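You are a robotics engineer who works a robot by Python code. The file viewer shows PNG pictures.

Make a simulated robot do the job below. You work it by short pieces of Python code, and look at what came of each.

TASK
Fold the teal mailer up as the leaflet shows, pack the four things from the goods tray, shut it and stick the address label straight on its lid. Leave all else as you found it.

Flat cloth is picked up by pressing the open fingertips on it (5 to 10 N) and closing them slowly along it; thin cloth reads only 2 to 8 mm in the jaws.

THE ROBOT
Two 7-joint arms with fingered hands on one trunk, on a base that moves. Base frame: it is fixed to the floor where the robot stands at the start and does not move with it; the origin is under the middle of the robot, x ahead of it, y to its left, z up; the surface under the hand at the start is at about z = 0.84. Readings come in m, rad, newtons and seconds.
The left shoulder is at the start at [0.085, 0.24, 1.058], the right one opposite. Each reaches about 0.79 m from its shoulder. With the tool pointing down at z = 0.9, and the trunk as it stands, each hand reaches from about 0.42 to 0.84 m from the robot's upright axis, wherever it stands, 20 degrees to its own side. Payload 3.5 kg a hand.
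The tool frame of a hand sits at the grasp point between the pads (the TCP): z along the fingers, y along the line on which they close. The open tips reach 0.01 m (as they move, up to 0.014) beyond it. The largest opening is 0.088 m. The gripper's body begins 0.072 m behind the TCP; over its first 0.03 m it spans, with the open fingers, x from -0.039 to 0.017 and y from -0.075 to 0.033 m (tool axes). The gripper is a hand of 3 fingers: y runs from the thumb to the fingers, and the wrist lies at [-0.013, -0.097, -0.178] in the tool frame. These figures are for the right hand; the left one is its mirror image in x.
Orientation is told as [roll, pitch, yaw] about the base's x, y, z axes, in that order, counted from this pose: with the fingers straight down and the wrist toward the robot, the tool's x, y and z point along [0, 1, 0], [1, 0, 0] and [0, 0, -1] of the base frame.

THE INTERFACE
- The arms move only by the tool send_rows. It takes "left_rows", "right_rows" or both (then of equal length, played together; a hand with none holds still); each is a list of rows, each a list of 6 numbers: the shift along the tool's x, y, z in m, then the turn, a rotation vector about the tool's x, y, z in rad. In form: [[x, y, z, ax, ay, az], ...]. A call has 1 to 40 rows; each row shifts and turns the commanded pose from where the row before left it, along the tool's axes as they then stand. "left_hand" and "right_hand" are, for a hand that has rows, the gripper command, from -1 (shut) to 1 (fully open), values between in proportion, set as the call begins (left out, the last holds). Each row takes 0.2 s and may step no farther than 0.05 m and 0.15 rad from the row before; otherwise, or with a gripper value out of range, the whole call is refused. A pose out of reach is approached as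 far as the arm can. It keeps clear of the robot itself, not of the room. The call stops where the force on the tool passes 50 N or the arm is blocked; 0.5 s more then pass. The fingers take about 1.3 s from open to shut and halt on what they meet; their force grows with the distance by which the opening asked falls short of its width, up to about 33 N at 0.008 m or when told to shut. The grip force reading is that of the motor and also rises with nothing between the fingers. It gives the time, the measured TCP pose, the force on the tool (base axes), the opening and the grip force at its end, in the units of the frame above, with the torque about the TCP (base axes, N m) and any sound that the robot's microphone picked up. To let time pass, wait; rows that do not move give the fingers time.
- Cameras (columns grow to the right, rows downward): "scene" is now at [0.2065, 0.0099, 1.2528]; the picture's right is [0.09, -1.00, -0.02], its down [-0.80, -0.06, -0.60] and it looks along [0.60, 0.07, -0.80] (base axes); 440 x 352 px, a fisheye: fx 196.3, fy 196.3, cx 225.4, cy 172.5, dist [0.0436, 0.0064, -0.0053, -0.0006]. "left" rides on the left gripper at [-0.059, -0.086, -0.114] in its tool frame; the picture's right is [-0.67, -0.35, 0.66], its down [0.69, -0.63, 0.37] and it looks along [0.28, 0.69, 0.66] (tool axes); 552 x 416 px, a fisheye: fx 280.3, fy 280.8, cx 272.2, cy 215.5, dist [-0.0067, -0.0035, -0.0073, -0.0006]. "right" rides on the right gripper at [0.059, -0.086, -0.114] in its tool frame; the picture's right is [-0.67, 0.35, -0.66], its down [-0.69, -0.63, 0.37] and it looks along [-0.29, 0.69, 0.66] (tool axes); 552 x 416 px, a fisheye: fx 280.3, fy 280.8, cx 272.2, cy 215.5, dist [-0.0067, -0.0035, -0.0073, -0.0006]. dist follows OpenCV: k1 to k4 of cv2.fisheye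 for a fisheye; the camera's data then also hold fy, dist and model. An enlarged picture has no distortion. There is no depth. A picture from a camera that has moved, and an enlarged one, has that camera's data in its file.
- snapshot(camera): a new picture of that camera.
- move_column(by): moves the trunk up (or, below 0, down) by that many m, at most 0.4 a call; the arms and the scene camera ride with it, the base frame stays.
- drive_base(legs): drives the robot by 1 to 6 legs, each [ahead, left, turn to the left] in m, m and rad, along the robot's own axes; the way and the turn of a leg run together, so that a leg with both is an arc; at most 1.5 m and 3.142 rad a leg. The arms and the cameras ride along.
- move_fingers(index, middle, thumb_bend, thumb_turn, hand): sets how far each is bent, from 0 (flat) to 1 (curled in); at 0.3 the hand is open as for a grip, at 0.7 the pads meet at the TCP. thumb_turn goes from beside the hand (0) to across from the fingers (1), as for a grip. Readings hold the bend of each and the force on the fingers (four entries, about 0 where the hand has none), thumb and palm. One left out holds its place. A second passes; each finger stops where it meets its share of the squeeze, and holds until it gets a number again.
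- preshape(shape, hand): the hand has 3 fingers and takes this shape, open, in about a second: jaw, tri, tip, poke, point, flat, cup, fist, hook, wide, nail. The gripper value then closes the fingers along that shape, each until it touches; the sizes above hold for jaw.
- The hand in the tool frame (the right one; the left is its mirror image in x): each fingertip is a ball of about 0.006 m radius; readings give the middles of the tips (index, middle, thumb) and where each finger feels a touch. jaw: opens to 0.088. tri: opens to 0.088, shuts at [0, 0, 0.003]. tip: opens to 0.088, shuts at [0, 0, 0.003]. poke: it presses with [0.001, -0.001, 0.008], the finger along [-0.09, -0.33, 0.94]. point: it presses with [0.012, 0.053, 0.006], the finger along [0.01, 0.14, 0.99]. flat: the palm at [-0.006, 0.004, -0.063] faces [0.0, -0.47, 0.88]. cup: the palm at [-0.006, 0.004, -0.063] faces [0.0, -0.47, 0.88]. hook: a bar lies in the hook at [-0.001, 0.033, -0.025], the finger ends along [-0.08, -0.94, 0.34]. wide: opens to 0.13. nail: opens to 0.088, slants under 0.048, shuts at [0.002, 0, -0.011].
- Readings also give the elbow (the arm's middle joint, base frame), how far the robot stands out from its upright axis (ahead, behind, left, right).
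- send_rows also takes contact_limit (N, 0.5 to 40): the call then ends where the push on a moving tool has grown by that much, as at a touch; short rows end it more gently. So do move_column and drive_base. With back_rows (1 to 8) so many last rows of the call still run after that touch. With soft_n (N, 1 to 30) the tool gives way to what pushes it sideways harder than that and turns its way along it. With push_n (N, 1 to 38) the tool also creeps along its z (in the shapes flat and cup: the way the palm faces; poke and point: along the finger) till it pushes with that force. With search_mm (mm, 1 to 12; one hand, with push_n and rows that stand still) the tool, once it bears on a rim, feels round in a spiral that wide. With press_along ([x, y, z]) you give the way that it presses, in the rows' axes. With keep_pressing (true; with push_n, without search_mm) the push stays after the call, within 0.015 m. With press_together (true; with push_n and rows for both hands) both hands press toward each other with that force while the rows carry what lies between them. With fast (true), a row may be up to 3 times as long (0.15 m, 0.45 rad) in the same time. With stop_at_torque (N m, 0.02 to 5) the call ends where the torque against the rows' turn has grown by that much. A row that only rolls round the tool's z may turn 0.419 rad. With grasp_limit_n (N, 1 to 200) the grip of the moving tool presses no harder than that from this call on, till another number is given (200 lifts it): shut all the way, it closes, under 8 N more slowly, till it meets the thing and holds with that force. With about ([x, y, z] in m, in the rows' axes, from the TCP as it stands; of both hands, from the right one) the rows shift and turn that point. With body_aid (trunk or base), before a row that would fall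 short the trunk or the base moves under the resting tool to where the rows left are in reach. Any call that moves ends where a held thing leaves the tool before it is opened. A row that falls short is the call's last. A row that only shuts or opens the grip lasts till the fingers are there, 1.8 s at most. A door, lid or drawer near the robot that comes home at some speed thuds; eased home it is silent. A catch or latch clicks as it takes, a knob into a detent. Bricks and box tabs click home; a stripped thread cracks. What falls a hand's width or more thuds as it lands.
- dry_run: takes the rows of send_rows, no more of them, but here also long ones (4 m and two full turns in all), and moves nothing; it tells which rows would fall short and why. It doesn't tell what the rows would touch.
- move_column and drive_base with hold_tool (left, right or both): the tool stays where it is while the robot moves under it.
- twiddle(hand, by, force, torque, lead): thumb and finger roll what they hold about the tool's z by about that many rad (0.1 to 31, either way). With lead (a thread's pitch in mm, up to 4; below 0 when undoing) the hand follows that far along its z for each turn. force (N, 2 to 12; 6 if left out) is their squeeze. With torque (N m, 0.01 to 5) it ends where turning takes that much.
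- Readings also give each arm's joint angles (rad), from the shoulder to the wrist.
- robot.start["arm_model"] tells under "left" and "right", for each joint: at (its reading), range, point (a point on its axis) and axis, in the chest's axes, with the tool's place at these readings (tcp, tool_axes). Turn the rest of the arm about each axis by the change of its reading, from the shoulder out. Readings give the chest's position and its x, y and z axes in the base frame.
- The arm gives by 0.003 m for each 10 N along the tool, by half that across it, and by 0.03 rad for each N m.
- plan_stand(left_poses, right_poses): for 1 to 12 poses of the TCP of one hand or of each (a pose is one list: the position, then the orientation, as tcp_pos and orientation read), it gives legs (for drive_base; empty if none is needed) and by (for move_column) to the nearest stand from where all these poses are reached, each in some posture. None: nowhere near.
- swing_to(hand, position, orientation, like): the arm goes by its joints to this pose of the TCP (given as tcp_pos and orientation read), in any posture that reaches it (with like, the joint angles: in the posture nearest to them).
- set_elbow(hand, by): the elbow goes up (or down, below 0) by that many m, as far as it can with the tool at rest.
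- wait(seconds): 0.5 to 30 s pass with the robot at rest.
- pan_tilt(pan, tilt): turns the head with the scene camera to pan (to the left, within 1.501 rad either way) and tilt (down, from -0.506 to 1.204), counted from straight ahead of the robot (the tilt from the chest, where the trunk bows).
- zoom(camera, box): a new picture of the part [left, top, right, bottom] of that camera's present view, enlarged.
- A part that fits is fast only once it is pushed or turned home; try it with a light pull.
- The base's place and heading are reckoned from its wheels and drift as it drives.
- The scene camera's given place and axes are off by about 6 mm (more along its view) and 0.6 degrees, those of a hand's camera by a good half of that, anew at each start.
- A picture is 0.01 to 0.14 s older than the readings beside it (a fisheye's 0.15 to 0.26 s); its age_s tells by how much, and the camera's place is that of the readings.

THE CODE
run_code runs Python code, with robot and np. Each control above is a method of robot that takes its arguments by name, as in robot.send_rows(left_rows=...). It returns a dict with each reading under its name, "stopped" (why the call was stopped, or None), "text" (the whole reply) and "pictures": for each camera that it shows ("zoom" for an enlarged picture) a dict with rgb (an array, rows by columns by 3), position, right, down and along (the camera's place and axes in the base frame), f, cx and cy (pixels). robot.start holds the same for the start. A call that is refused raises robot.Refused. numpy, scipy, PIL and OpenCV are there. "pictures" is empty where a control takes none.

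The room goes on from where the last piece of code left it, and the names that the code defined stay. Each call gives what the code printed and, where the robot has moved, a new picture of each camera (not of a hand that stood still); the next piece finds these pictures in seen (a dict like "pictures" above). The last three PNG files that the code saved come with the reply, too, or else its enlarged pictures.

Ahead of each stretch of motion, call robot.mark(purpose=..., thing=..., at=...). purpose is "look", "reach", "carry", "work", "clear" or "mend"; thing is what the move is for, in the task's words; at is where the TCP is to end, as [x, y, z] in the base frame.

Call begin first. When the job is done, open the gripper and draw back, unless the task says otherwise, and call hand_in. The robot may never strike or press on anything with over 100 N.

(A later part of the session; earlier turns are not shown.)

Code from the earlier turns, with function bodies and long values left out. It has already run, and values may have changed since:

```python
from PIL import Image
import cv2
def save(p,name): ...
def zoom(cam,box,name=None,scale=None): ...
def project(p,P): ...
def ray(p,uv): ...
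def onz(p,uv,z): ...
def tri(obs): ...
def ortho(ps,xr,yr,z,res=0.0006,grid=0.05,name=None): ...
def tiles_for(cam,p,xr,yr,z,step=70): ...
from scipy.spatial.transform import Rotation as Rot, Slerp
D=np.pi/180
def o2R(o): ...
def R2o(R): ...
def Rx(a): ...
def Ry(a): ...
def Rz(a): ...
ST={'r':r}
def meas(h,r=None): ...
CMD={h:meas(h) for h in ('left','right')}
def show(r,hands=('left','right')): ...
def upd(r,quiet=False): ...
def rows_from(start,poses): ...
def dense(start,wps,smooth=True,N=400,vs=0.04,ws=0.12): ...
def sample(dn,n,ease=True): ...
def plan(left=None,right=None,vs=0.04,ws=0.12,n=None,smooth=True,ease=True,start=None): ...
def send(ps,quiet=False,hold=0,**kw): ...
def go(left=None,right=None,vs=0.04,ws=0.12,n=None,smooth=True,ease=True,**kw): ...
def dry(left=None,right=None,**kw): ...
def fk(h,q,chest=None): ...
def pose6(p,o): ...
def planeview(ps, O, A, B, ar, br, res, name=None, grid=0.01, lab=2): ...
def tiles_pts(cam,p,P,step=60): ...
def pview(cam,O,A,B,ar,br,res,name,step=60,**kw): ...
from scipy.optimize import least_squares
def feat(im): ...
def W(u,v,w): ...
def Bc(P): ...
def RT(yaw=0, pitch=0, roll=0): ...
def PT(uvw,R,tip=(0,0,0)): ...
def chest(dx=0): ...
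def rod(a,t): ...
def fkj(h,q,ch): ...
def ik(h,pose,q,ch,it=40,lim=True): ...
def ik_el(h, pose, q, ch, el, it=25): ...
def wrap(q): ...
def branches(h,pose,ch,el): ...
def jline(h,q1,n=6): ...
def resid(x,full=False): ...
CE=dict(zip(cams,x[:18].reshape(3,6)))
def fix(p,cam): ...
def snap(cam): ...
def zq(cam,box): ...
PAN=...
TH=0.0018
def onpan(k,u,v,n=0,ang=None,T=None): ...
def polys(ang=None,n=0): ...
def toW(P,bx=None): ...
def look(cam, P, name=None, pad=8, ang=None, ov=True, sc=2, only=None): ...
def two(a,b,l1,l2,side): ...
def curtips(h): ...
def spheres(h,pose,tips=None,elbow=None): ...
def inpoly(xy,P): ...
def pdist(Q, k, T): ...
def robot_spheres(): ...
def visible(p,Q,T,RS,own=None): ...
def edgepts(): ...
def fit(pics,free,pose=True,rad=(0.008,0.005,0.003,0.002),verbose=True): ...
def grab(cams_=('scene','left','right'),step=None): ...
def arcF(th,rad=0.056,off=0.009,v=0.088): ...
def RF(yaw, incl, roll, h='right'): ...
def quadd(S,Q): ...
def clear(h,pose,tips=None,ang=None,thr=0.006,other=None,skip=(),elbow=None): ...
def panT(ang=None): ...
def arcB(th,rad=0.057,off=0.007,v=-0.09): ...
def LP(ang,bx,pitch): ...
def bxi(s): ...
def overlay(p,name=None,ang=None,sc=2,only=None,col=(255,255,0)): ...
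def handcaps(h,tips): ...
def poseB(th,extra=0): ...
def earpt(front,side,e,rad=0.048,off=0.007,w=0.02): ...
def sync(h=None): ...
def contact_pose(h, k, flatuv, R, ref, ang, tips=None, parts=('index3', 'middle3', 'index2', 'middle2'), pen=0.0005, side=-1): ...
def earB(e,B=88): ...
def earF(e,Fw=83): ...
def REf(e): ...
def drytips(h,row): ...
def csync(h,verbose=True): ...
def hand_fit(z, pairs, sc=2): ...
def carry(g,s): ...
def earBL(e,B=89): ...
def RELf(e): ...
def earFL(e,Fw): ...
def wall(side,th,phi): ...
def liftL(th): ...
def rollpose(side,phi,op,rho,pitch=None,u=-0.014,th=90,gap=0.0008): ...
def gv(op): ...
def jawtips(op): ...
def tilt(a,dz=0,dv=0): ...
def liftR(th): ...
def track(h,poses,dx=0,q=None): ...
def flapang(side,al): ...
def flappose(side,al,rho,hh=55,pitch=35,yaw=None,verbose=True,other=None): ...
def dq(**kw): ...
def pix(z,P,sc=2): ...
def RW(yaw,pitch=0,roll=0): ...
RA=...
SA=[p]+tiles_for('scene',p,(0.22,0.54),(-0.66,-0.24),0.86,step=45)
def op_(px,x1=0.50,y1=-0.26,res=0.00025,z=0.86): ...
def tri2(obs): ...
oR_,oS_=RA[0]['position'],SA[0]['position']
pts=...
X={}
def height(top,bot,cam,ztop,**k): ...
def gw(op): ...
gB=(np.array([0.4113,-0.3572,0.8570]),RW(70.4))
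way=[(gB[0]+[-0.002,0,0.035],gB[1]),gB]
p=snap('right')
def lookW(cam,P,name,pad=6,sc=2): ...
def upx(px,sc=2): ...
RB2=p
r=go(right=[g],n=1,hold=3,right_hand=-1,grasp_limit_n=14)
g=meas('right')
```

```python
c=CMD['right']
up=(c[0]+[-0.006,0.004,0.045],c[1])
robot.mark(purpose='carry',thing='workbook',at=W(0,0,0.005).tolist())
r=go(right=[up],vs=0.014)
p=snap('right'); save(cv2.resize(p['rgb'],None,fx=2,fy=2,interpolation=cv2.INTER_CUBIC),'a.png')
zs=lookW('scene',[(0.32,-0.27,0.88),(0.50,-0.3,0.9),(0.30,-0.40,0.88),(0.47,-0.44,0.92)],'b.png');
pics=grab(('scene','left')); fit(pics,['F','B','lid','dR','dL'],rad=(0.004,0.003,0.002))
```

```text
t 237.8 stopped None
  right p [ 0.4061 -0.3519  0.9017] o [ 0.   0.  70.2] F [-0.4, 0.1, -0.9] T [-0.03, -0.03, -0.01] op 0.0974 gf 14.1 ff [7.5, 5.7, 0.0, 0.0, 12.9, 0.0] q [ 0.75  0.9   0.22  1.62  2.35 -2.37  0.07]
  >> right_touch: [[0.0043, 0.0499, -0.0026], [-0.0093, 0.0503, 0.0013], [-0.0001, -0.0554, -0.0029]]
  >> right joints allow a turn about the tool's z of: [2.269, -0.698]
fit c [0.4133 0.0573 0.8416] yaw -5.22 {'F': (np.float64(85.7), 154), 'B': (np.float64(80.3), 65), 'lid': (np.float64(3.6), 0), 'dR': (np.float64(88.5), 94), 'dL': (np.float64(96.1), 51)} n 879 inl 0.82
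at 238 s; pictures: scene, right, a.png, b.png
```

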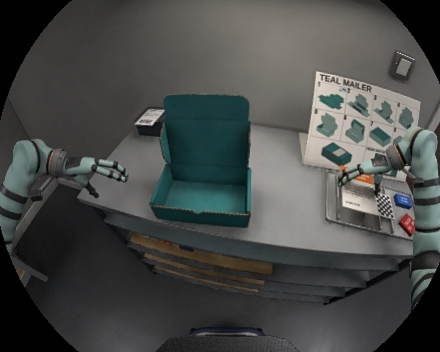

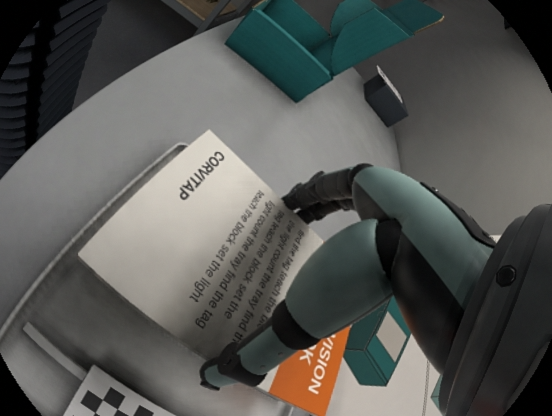

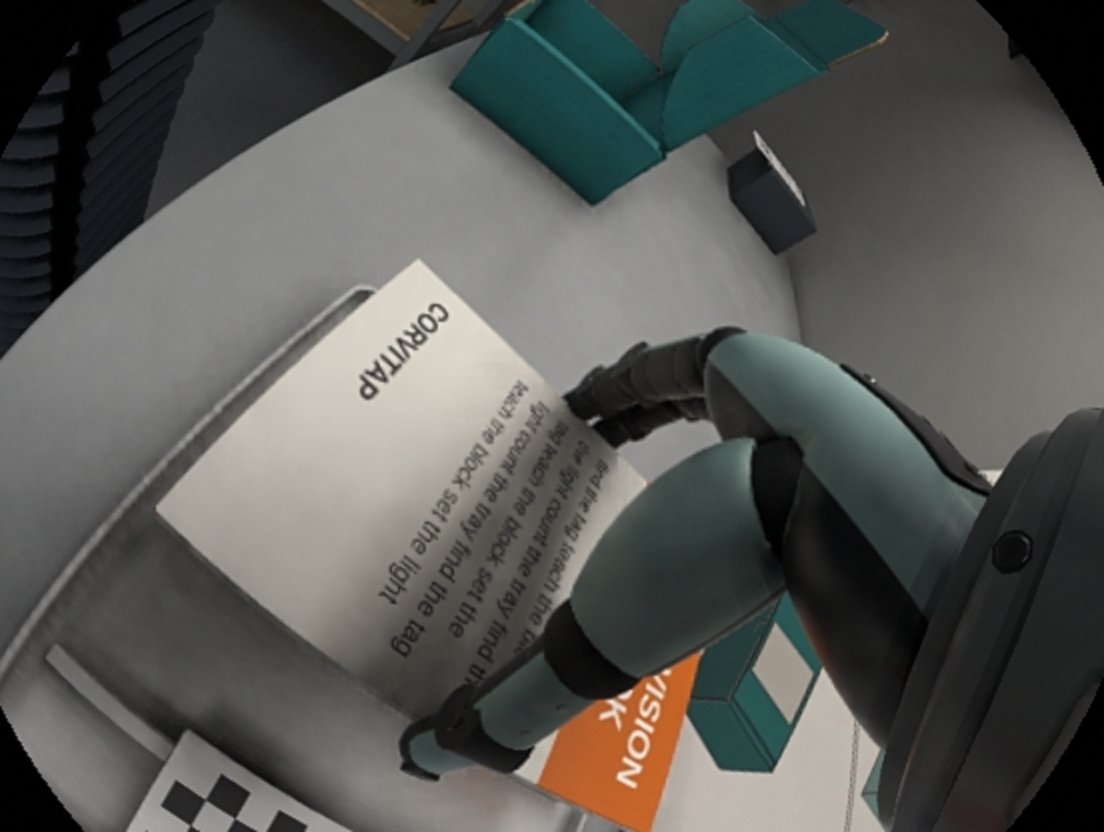

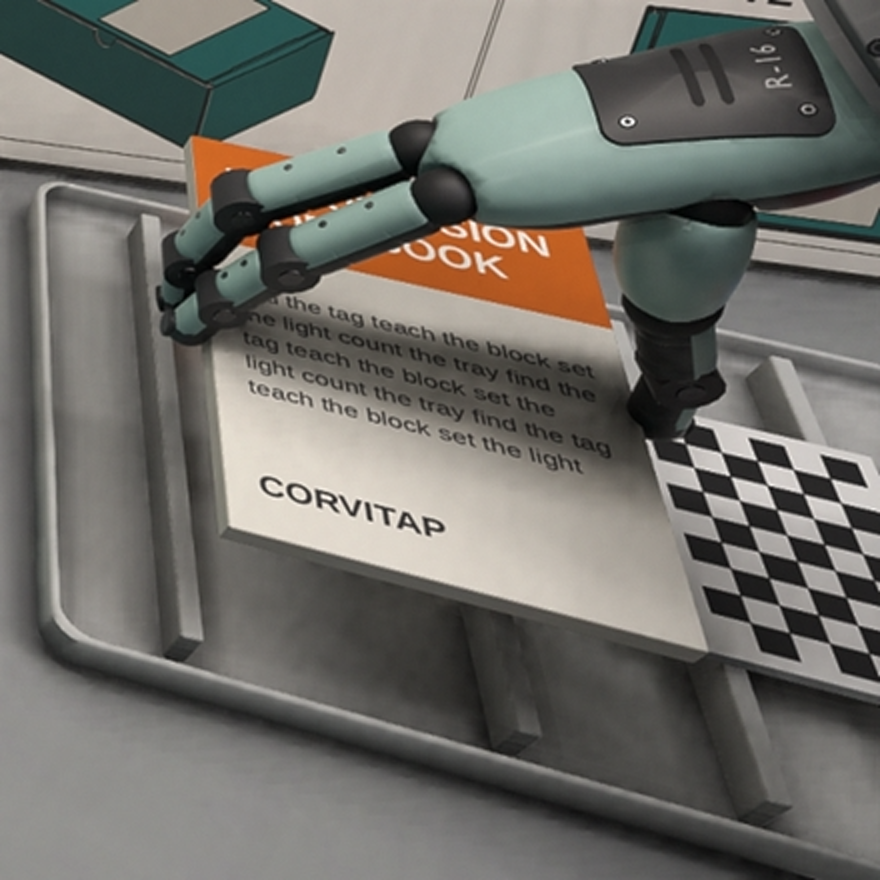

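```python
g=meas('right')
def rect(hx,hy): return {'nl':np.array([hx,hy,0]),'nr':np.array([hx,-hy,0]),'fl':np.array([-hx,hy,0]),'fr':np.array([-hx,-hy,0])}
RC=rect(0.074,0.0525)
obs=[(p,'nl',(419,260)),(p,'nr',(156,510)),(zs,'fl',(192,137)),(zs,'nl',(229,526)),(zs,'nr',(708,651))]
def res(x):
    Rr=Rot.from_rotvec(x[3:]).as_matrix(); out=[]
    for pic,k,px in obs:
        Pw=g[0]+g[1]@(x[:3]+Rr@RC[k]); o,d=ray(pic,upx(px)); e=(Pw-o)-d*((Pw-o)@d); out+=list(e*1000*(1 if pic is p else 0.5))
    return np.array(out)
so=least_squares(res,np.zeros(6),x_scale=[.001]*3+[.01]*3); print(so.x[:3]*1000,so.x[3:]/D,np.round(so.fun,1))
print(ST['r']['right_fingertips'])
tipsB=np.array(ST['r']['right_fingertips'])
def objpts(c,Rr,hx,hy,t):
    P=[(x,y,z) for x in np.linspace(-hx,hx,15) for y in np.linspace(-hy,hy,11) for z in (0,t) if abs(x)==hx or abs(y)==hy]
    return c+np.array(P)@Rr.T
bookP=objpts(so.x[:3],Rot.from_rotvec(so.x[3:]).as_matrix(),0.074,0.0525,0.0055); BOOKX=so.x.copy()
def clearobj(pose,P,thr=0.012,ang=None):
    Q=Bc(pose[0]+P@pose[1].T); T=panT(ang); o={k:pdist(Q,k,T)[0].min()-TH/2 for k in PAN}
    return ', '.join('obj/%s %.0f'%(k,d*1000) for k,d in o.items() if d<thr)
wayB=[(np.array([0.385,-0.29,0.93]),RW(52)),PT((-0.052,-0.19,0.100),RT(24)),PT((-0.058,-0.08,0.100),RT(6)),PT((-0.030,-0.010,0.094),RT(0)),PT((0.004,0.0,0.082),RT(0))]
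ps=plan(right=wayB,vs=0.035,ws=0.10)
for i,g_ in enumerate(ps['right']):
    s=clear('right',g_,tipsB,thr=0.012)+' '+clearobj(g_,bookP)
    if s.strip(): print(i,np.round(Bc(g_[0])*1000),s)
print(dq(right=wayB+[PT((0.002,0,0.005),RT(0))],vs=0.035,ws=0.10),len(ps['right']))
for u_,w_ in ((0.005,0.065),(0.004,0.04),(0.002,0.015),(0.0015,0.006)):
    g_=PT((u_,0,w_),RT(0)); print(u_,w_,clear('right',g_,tipsB,thr=0.008),clearobj(g_,bookP,0.008))
```

```text
[-0.9837 -6.7748  0.7106] [-0.7185 -1.5033  0.1096] [-0.2 -0.2 -0.3 -0.7 -0.2 -0.   0.4  0.5  0.   0.9  0.1  0.5  0.5  0.2  0. ]
[[0.0051, 0.0538, -0.0007], [-0.0087, 0.0539, 0.0024], [-0.0012, -0.0588, -0.0029]]
every row is in reach 17
0.005 0.065  
0.004 0.04 thumb1/F 8 
0.002 0.015 thumb1/F 3, thumb2/F 4, middle3/B 6, middle3/base 6, index3/B 7, index2/B 7 obj/base 6
0.0015 0.006 middle3/base -3, middle3/table -1, index3/base 1, thumb1/F 2, index3/table 2, thumb2/base 2, thumb2/F 3 obj/base -1
at 238 s; pictures: scene
```

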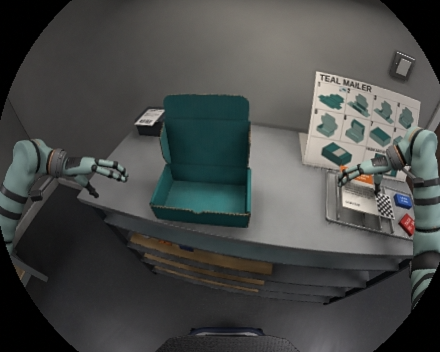

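```python
print(CE)
g=meas('right'); Tw=g[0]+tipsB@g[1].T
def drawpts(z,Pw,name,rad=None,sc=2,lines=None):
    im=cv2.resize(z['rgb'],None,fx=sc,fy=sc,interpolation=cv2.INTER_CUBIC)
    for P_ in Pw:
        uv=(project(z,np.array(P_))+0.5)*sc-0.5
        if not np.isfinite(uv).all(): continue
        rr=2 if rad is None else int(rad*z['f']*sc/np.linalg.norm(P_-z['position']))
        cv2.circle(im,tuple(int(round(a)) for a in uv),rr,(255,255,0),1)
    for L in (lines or []):
        uv=(project(z,np.array(L))+0.5)*sc-0.5
        if np.isfinite(uv).all(): cv2.polylines(im,[np.round(uv).astype(np.int32)],False,(255,0,255),1)
    save(im,name)
z1=lookW('right',Tw[:2],None,pad=40); z2=lookW('right',Tw[2:],None,pad=50); z3=lookW('scene',Tw,None,pad=6)
drawpts(z1,Tw,'a.png',0.006); drawpts(z2,Tw,'b.png',0.006); drawpts(z3,Tw,'c.png',0.006)
```

```text
{'scene': array([-0.0009, -0.0022,  0.007 , -0.0008, -0.0047, -0.0017]), 'left': array([-0.0005, -0.0008, -0.0014,  0.0076, -0.0061,  0.0005]), 'right': array([-0.0002,  0.0004,  0.0055,  0.0004, -0.001 ,  0.0023])}
at 238 s; pictures: a.png, b.png, c.png
```

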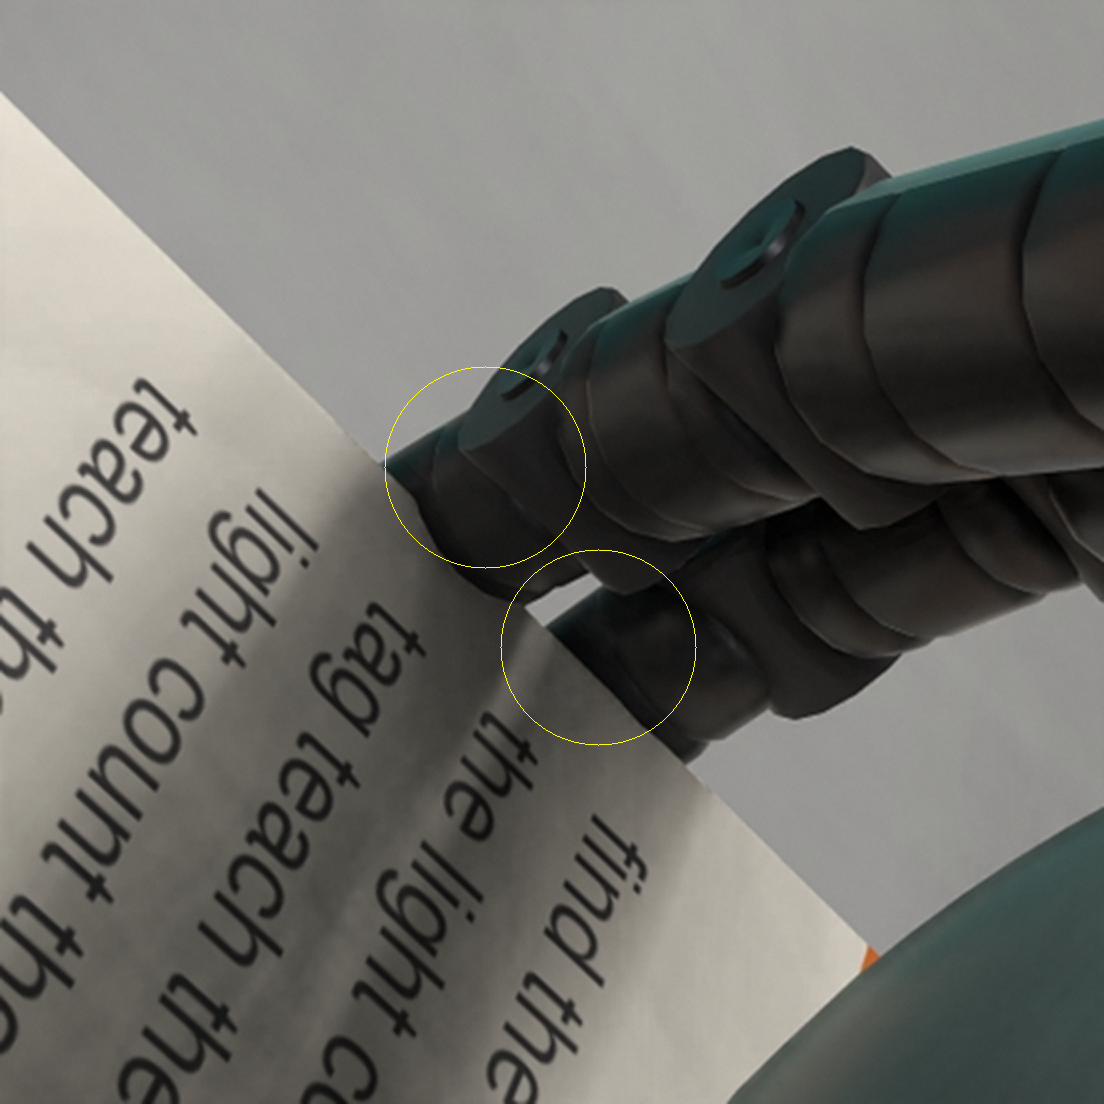

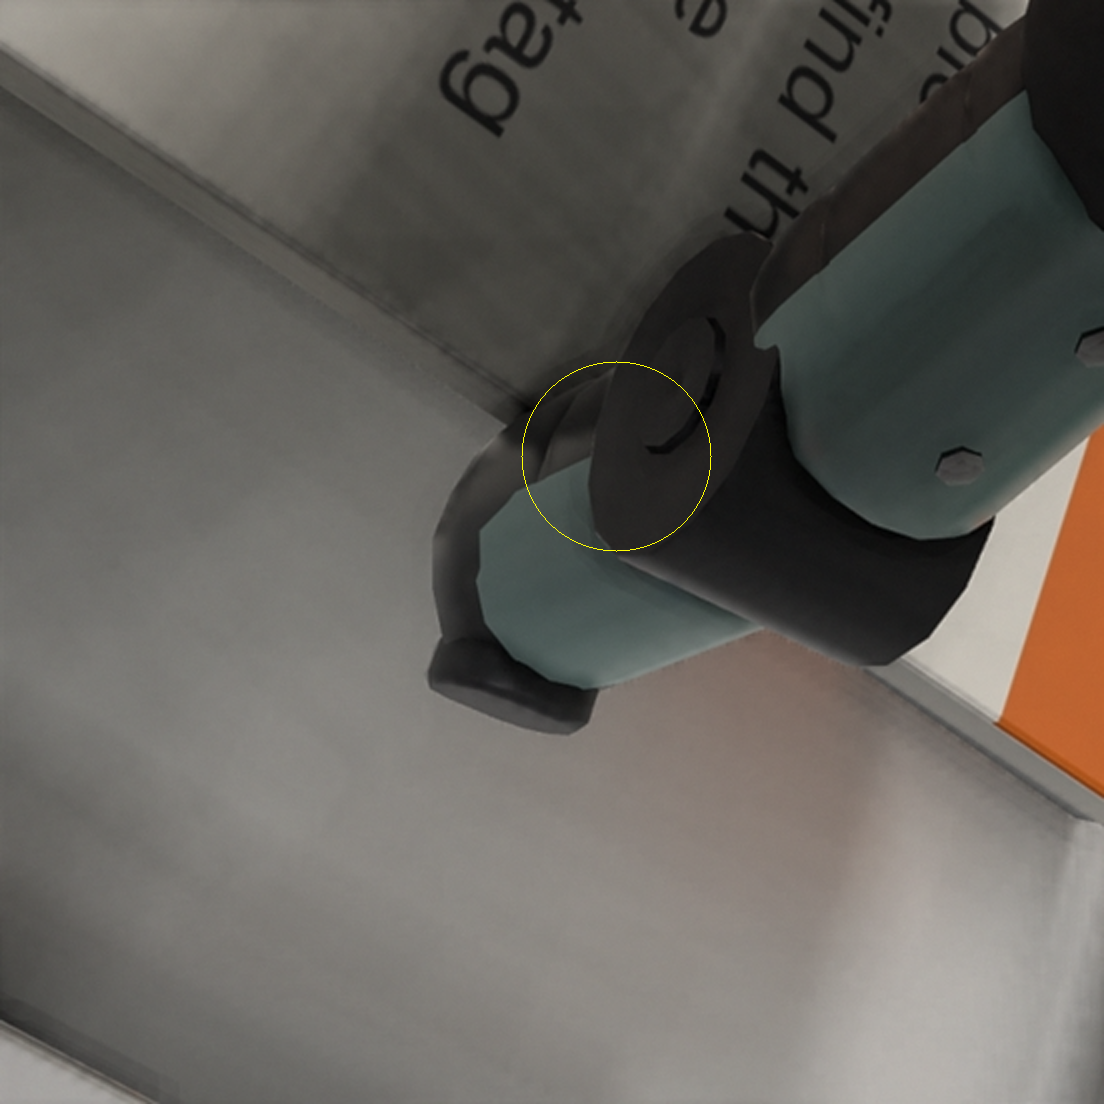

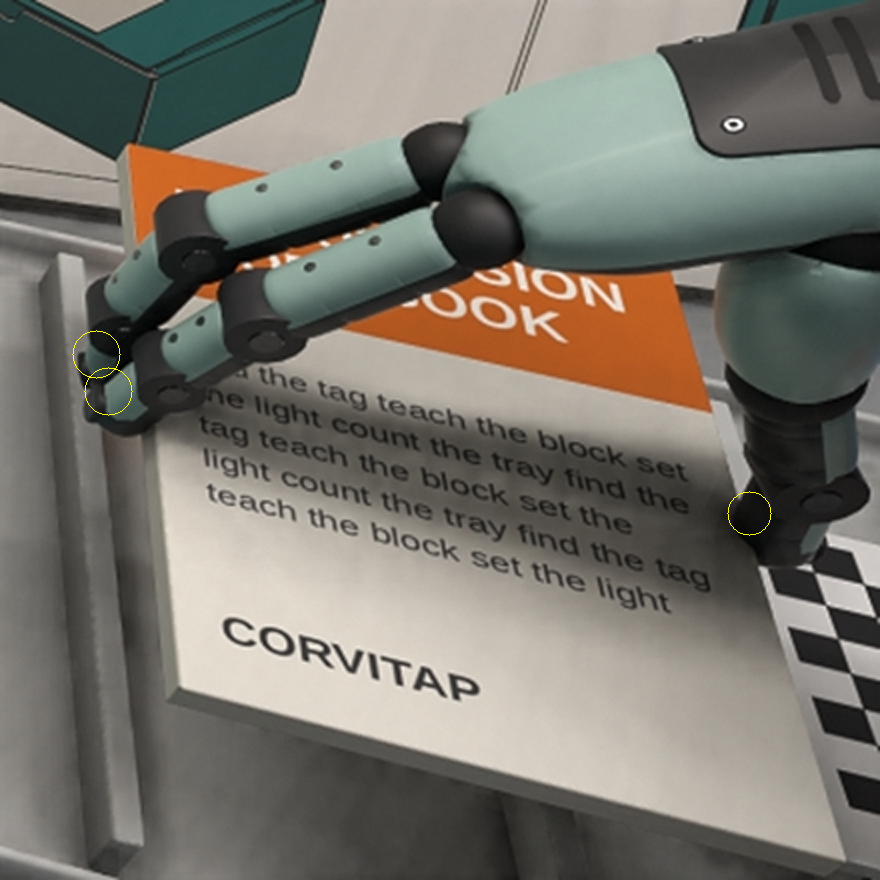

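```python
g0=(np.array([0.4109,-0.3564,0.8581]),RW(70.2)); t0=np.array([[0.0051, 0.065, -0.008], [-0.0098, 0.0662, -0.0059], [0.0004, -0.0652, -0.0077]])
drawpts(RB2,g0[0]+t0@g0[1].T,'t.png',0.006,sc=4); A_=np.array(Image.open('t.png'))[560:1664,600:1500]
drawpts(p,Tw,'t.png',0.006,sc=4); B_=np.array(Image.open('t.png'))[560:1664,600:1500]
save(np.hstack([A_,B_]),'a.png'); import os; os.remove('t.png')
```

```text
at 238 s; pictures: a.png
```

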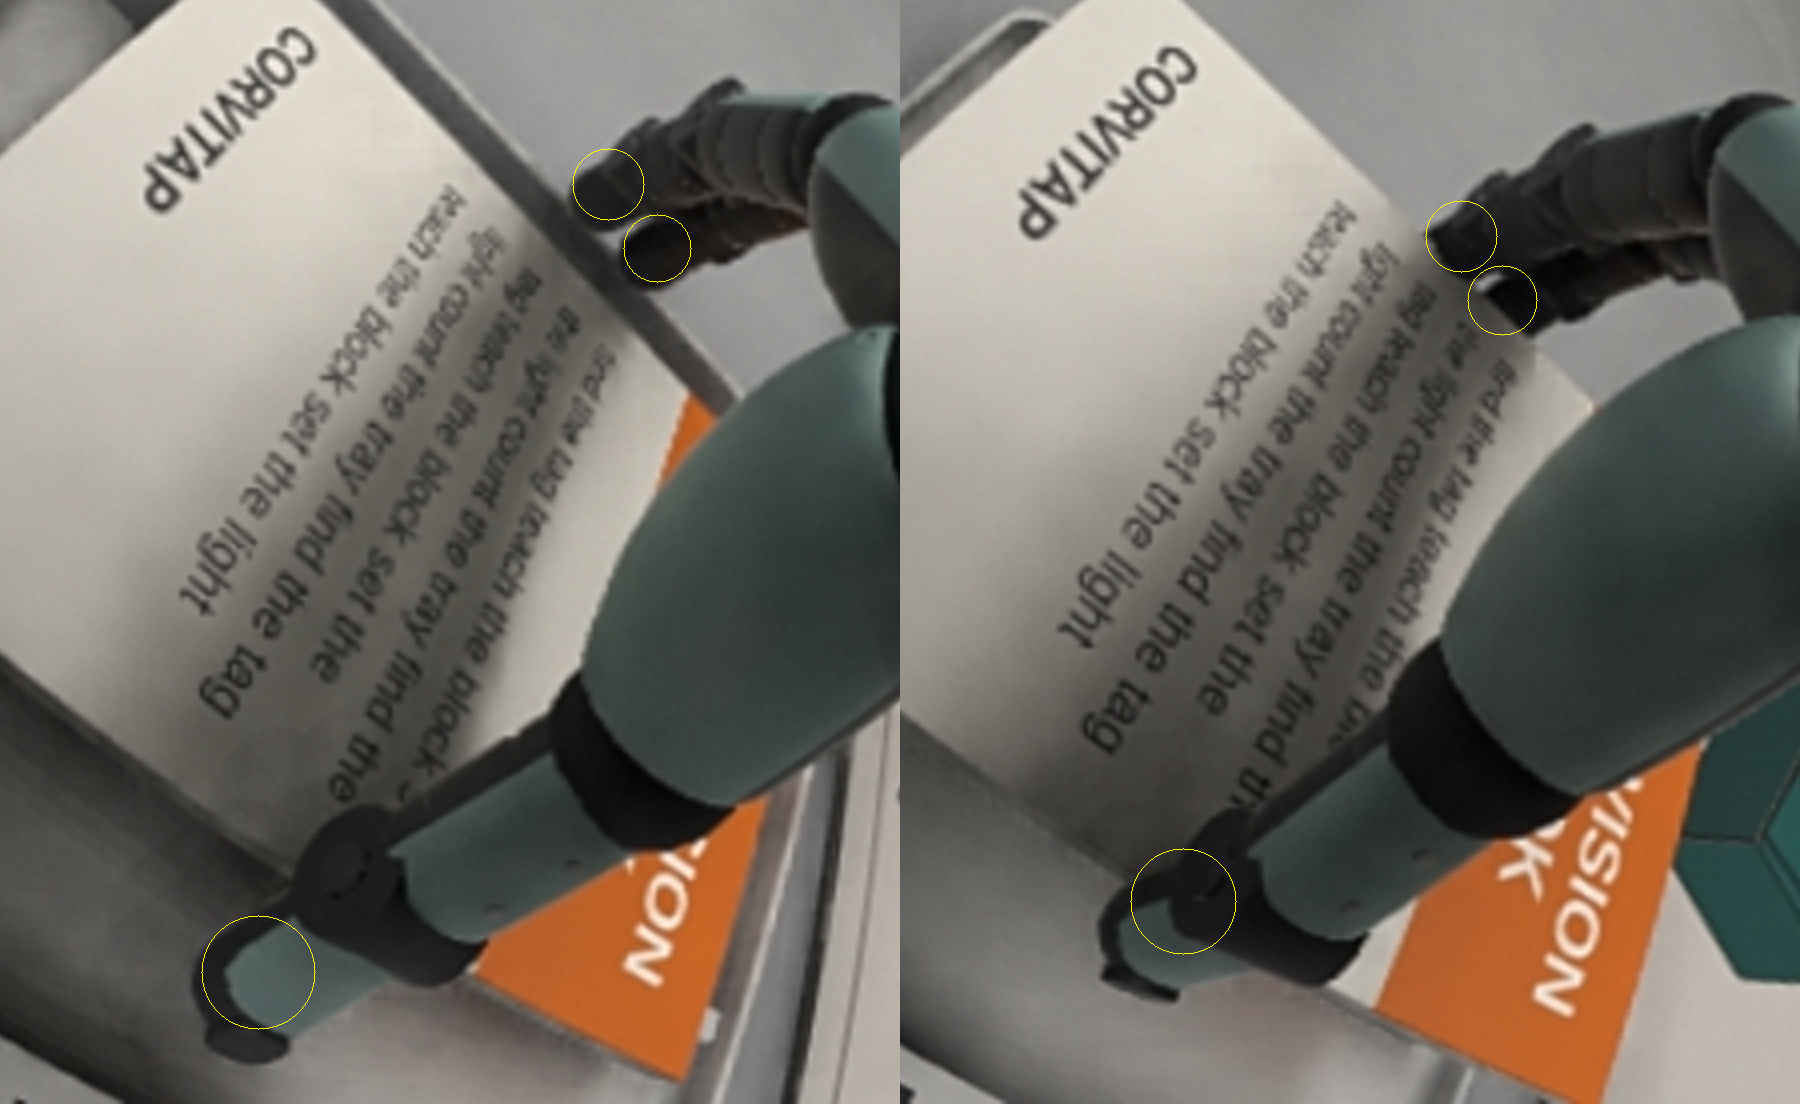

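```python
wayB[-1]=PT((0.009,0.0,0.084),RT(0)); wayB[-2]=PT((-0.026,-0.010,0.095),RT(0))
robot.mark(purpose='carry',thing='workbook',at=W(0.006,0,0.009).tolist())
r=go(right=wayB,vs=0.032,ws=0.10)
print(r['right_fingertips']); g=meas('right'); tipsB=np.array(r['right_fingertips']); print(Bc(g[0]+tipsB@g[1].T)*1000)
overlay(snap('right'),'a.png',None,2,None)
zl=look('left',[(-0.08,0.11,0),(0.08,0.11,0),(-0.08,-0.11,0.1),(0.08,0.11,0.12),(-0.08,0.11,0.12)],'b.png',ov=True)
```

```text
t 242.6 stopped None
  right p [0.4235 0.0564 0.9269] o [ 0.1  0.1 -5.2] F [0.4, -0.8, -0.3] T [-0.02, 0.02, -0.04] op 0.0994 gf 13.8 ff [7.8, 6.1, 0.0, 0.0, 13.6, 0.0] q [ 1.67  0.41 -1.05  1.69  1.64 -2.28  2.35]
  >> right_touch: [[0.0049, 0.0512, -0.0035], [-0.0086, 0.0512, 0.0017], [0.0007, -0.0546, -0.0031]]
  >> right joints allow a turn about the tool's z of: [0.873, -2.793]
[[0.0051, 0.0538, -0.0007], [-0.0087, 0.0539, 0.0024], [-0.0001, -0.0581, -0.0029]]
[[ 64.0015   5.1836  85.9564]
 [ 64.1136  -8.61    82.8287]
 [-47.8905  -0.1445  88.2579]]
at 243 s; pictures: scene, right, a.png, b.png
```

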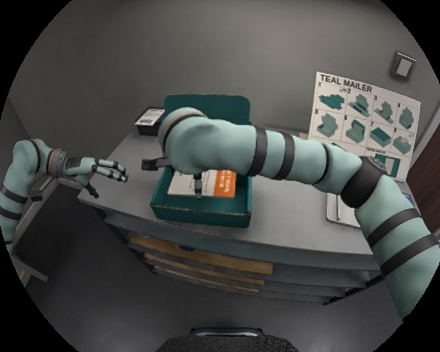

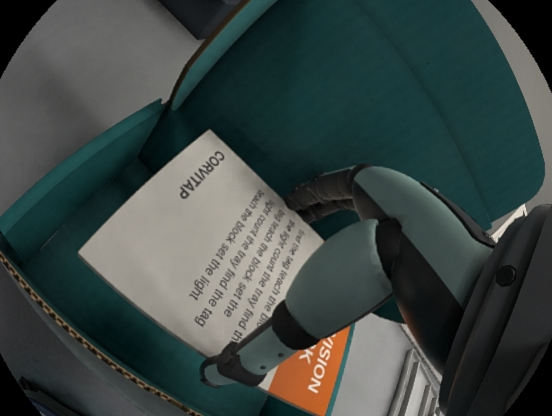

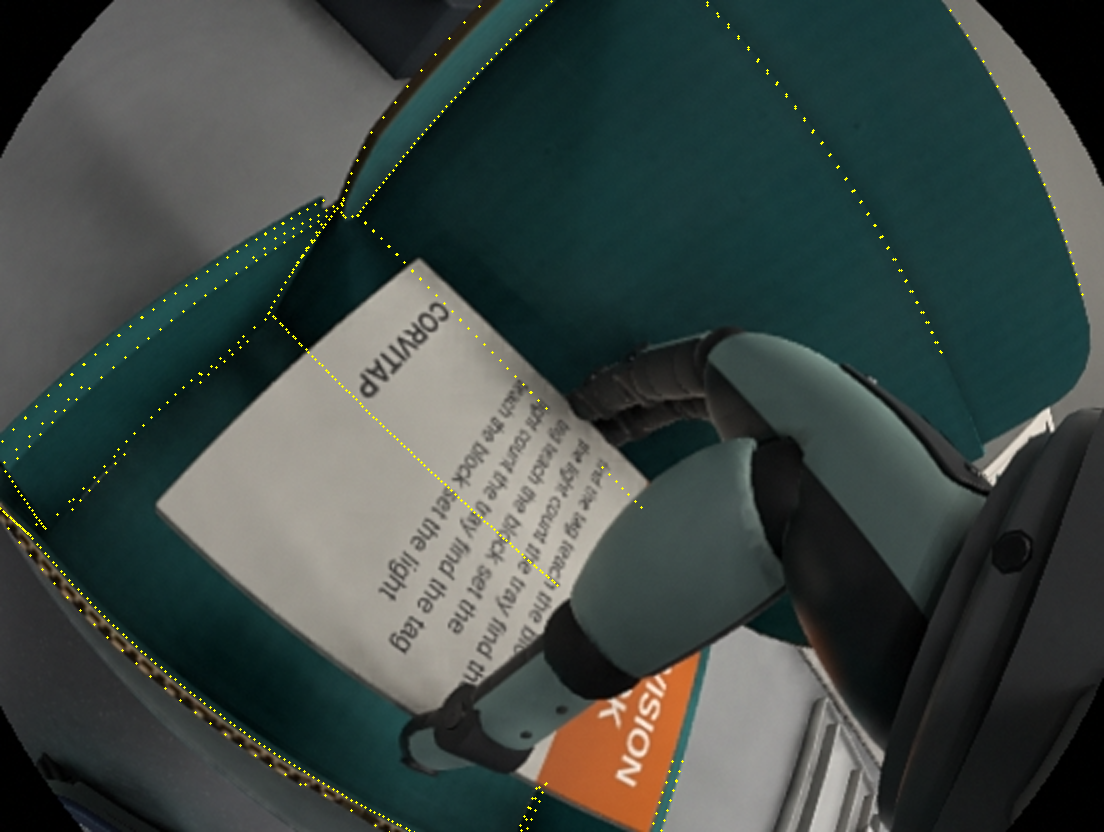

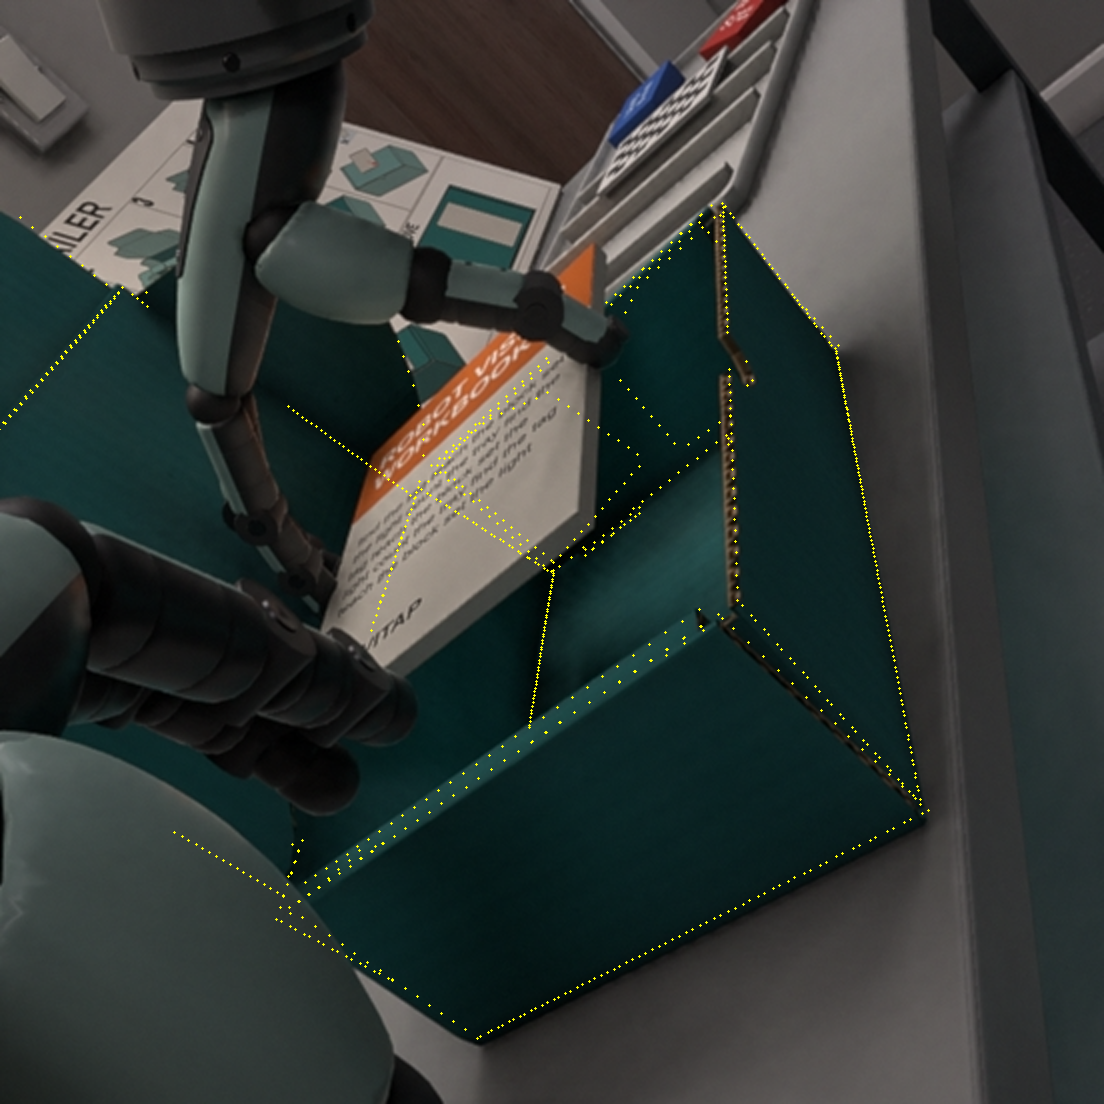

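```python
csync('right',False)
r=go(right=[PT((0.008,0,0.05),RT(0)),PT((0.0065,0,0.020),RT(0))],vs=0.016)
r=go(right=[PT((0.0060,0,0.006),RT(0))],n=5,ease=False,contact_limit=2.5)
print(Bc(meas('right')[0])*1000)
overlay(snap('right'),'a.png',None,2,None)
```

```text
t 244.2 stopped None
  right p [0.4202 0.0575 0.8616] o [ 0.1  0.1 -5.2] F [0.6, 0.7, -0.5] T [-0.02, 0.0, -0.02] op 0.0996 gf 13.7 ff [7.5, 6.3, 0.0, 0.0, 13.5, 0.0] q [ 1.53  0.38 -1.1   1.7   1.44 -2.19  2.31]
  >> right_touch: [[0.005, 0.0496, -0.0033], [-0.0086, 0.0498, 0.002], [0.0011, -0.0551, -0.0019]]
  >> right joints allow a turn about the tool's z of: [0.524, -2.967]
t 245.8 stopped stopped in row 5 (right hand): the force on the tool changed by as much as was asked; the commanded pose now lies on the row's line, as far along as the tool got
  right p [0.4199 0.0563 0.8514] o [ 0.  -0.1 -5.2] F [-1.2, 0.3, 0.2] T [-0.02, -0.02, -0.02] op 0.0985 gf 14.2 ff [7.7, 6.5, 0.1, 0.1, 13.3, 0.0] q [ 1.52  0.37 -1.12  1.69  1.41 -2.17  2.3 ]
  >> right_touch: [[0.0047, 0.0494, -0.0022], [-0.0093, 0.0515, 0.0021], [0.0002, -0.0547, -0.0027]]
  >> right joints allow a turn about the tool's z of: [0.524, -2.967]
  >> stopped in row 5 (right hand): the force on the tool changed by as much as was asked; the commanded pose now lies on the row's line, as far along as the tool got
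[ 6.6305 -0.4015  9.8   ]
at 246 s; pictures: scene, right, a.png
```

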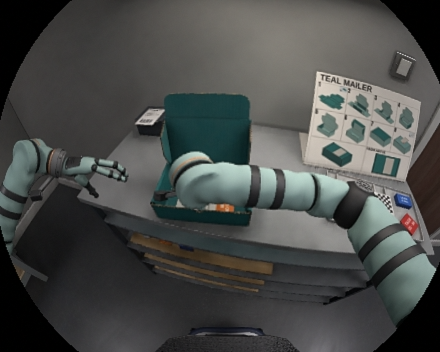

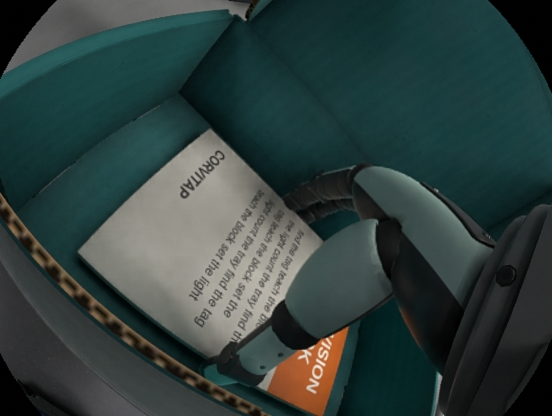

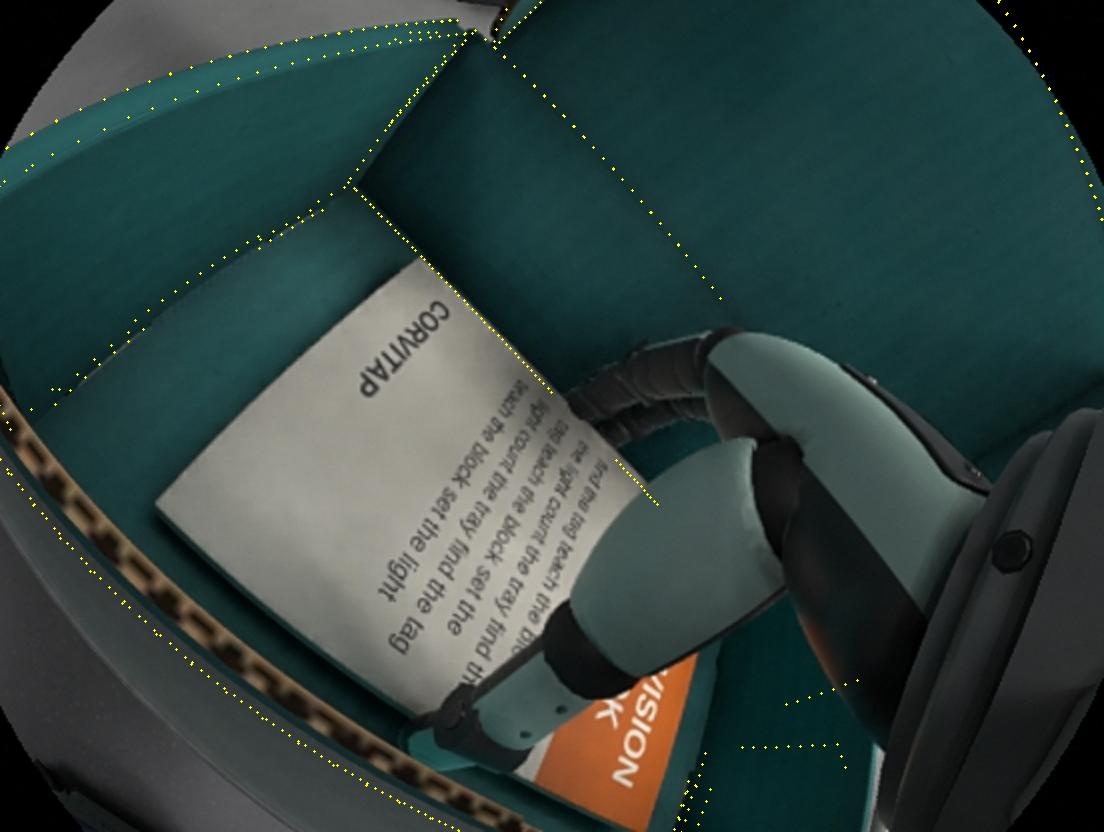

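```python
csync('right',False)
robot.mark(purpose='clear',thing='workbook',at=W(0.004,0,0.035).tolist())
r=go(right=[PT((0.003,0,0.0098),RT(0))],n=2,hold=1,right_hand=gw(0.110))
r=go(right=[PT((0.0035,0,0.036),RT(0))],n=3)
print(r['right_fingertips'])
overlay(snap('right'),'a.png',None,2,None)
```

```text
t 246.9 stopped None
  right p [0.4169 0.0565 0.8503] o [ 0.   0.1 -5.2] F [-0.3, -0.6, -1.7] T [0.02, 0.02, 0.0] op 0.1107 gf 0.1 ff [0.1, 5.1, 0.0, 0.1, 5.8, 0.1] q [ 1.52  0.38 -1.12  1.7   1.42 -2.18  2.32]
  >> right_touch: [-, [-0.0088, 0.0661, -0.0134], [0.0032, -0.0653, -0.0023]]
  >> right joints allow a turn about the tool's z of: [0.524, -2.967]
t 248.0 stopped None
  right p [0.4179 0.0576 0.8764] o [ 0.1  0.1 -5.2] F [0.3, -0.1, -0.8] T [-0.03, -0.03, -0.03] op 0.1109 gf 0.0 ff [0.1, 1.3, 0.0, 0.0, 0.6, 0.0] q [ 1.57  0.39 -1.09  1.71  1.5  -2.22  2.34]
  >> right_touch: [-, [-0.0087, 0.0706, -0.0162], [0.0038, -0.0679, -0.0019]]
  >> right joints allow a turn about the tool's z of: [0.873, -2.967]
[[0.0051, 0.0599, -0.005], [-0.0087, 0.0594, -0.0029], [-0.0006, -0.0608, -0.0048]]
at 248 s; pictures: scene, right, a.png
```

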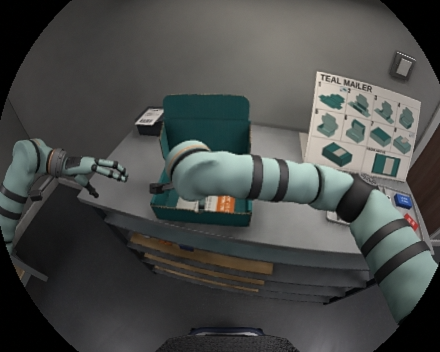

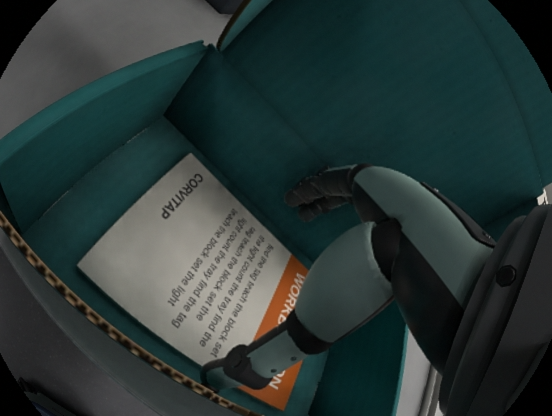

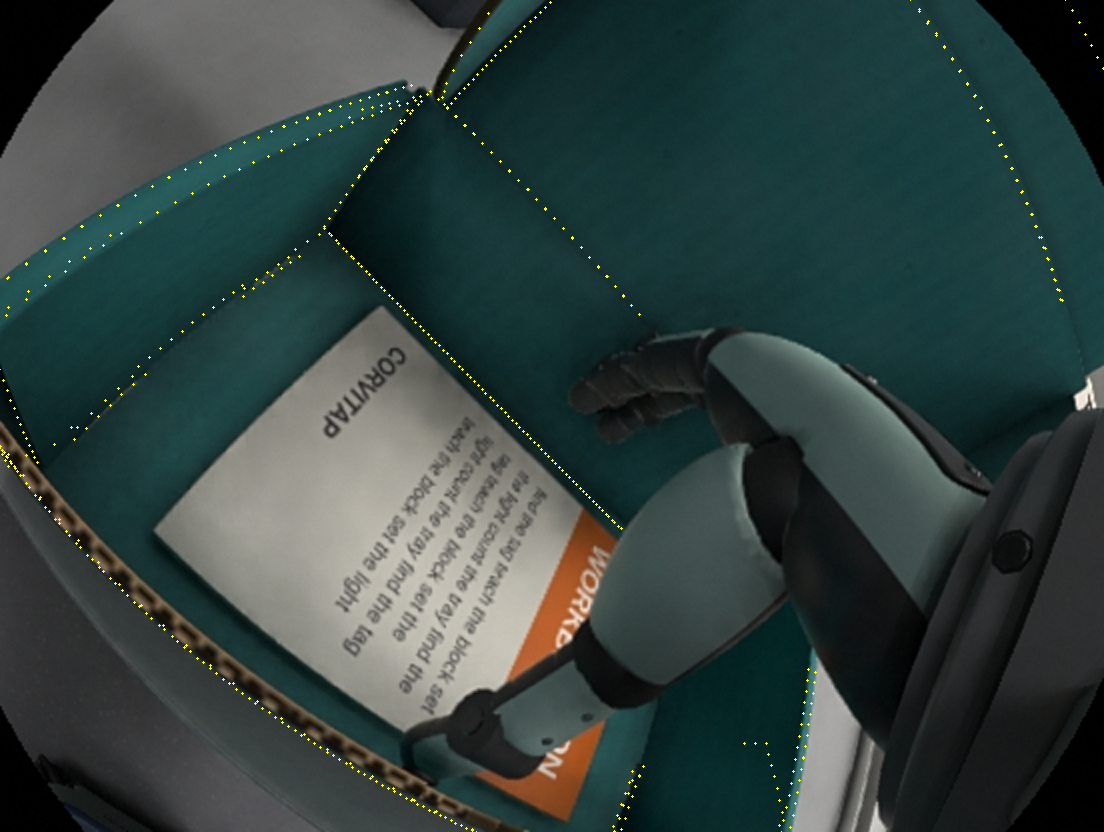

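```python
tips82=np.array(jawtips(0.082))
gPl=(np.array([0.3720,-0.4678,0.8605]),RW(70.5))
def outway(u0=0.0,v0=0.0): return [PT((u0-0.006,v0-0.006,0.082),RT(6,0)),PT((-0.056,-0.085,0.108),RT(32,-4)),PT((-0.040,-0.23,0.112),RT(58,-3))]
way=outway()+[(np.array([0.368,-0.37,0.935]),RW(68)),(gPl[0]+[0,0.006,0.035],gPl[1])]
ps=plan(right=way,vs=0.042)
for i,g_ in enumerate(ps['right']):
    s=clear('right',g_,jawtips(0.088),thr=0.010)
    if s: print(i,np.round(Bc(g_[0])*1000),s)
t=dq(right=way+[gPl],vs=0.042); print(t,len(ps['right']))
if 'short' not in t:
    robot.mark(purpose='reach',thing='checker plate',at=gPl[0].tolist())
    ps['right']=[CMD['right']]+ps['right']
    r=send(ps,right_hand=gw(0.082)); print(r['right_fingertips'])
    pR=snap('right'); RA2=[pR]+tiles_for('right',pR,(0.25,0.45),(-0.62,-0.40),0.86,step=120)
    ortho(RA2,(0.24,0.46),(-0.64,-0.38),0.86,res=0.00025,name='a.png',grid=0.02)
    p=snap('scene'); zs=look('scene',[(-0.07,-0.12,0),(0.07,-0.12,0.07),(-0.07,0.12,0),(0.07,0.12,0.07)],'b.png')
```

```text
every row is in reach 18
t 252.8 stopped None
  right p [ 0.373  -0.4628  0.8955] o [ 0.1 -0.1 70.6] F [0.2, -0.6, 0.3] T [-0.01, 0.04, -0.03] op 0.0832 gf 0.2 ff [0.1, 0.1, 0.1, 0.0, 0.1, 0.1] q [ 0.61  1.09  0.32  1.4   2.51 -2.4  -0.2 ]
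  >> right joints allow a turn about the tool's z of: [2.618, -0.349]
[[0.0052, 0.0476, 0.0033], [-0.0089, 0.047, 0.0031], [0.0002, -0.0469, 0.0025]]
at 253 s; pictures: scene, right, a.png, b.png
```

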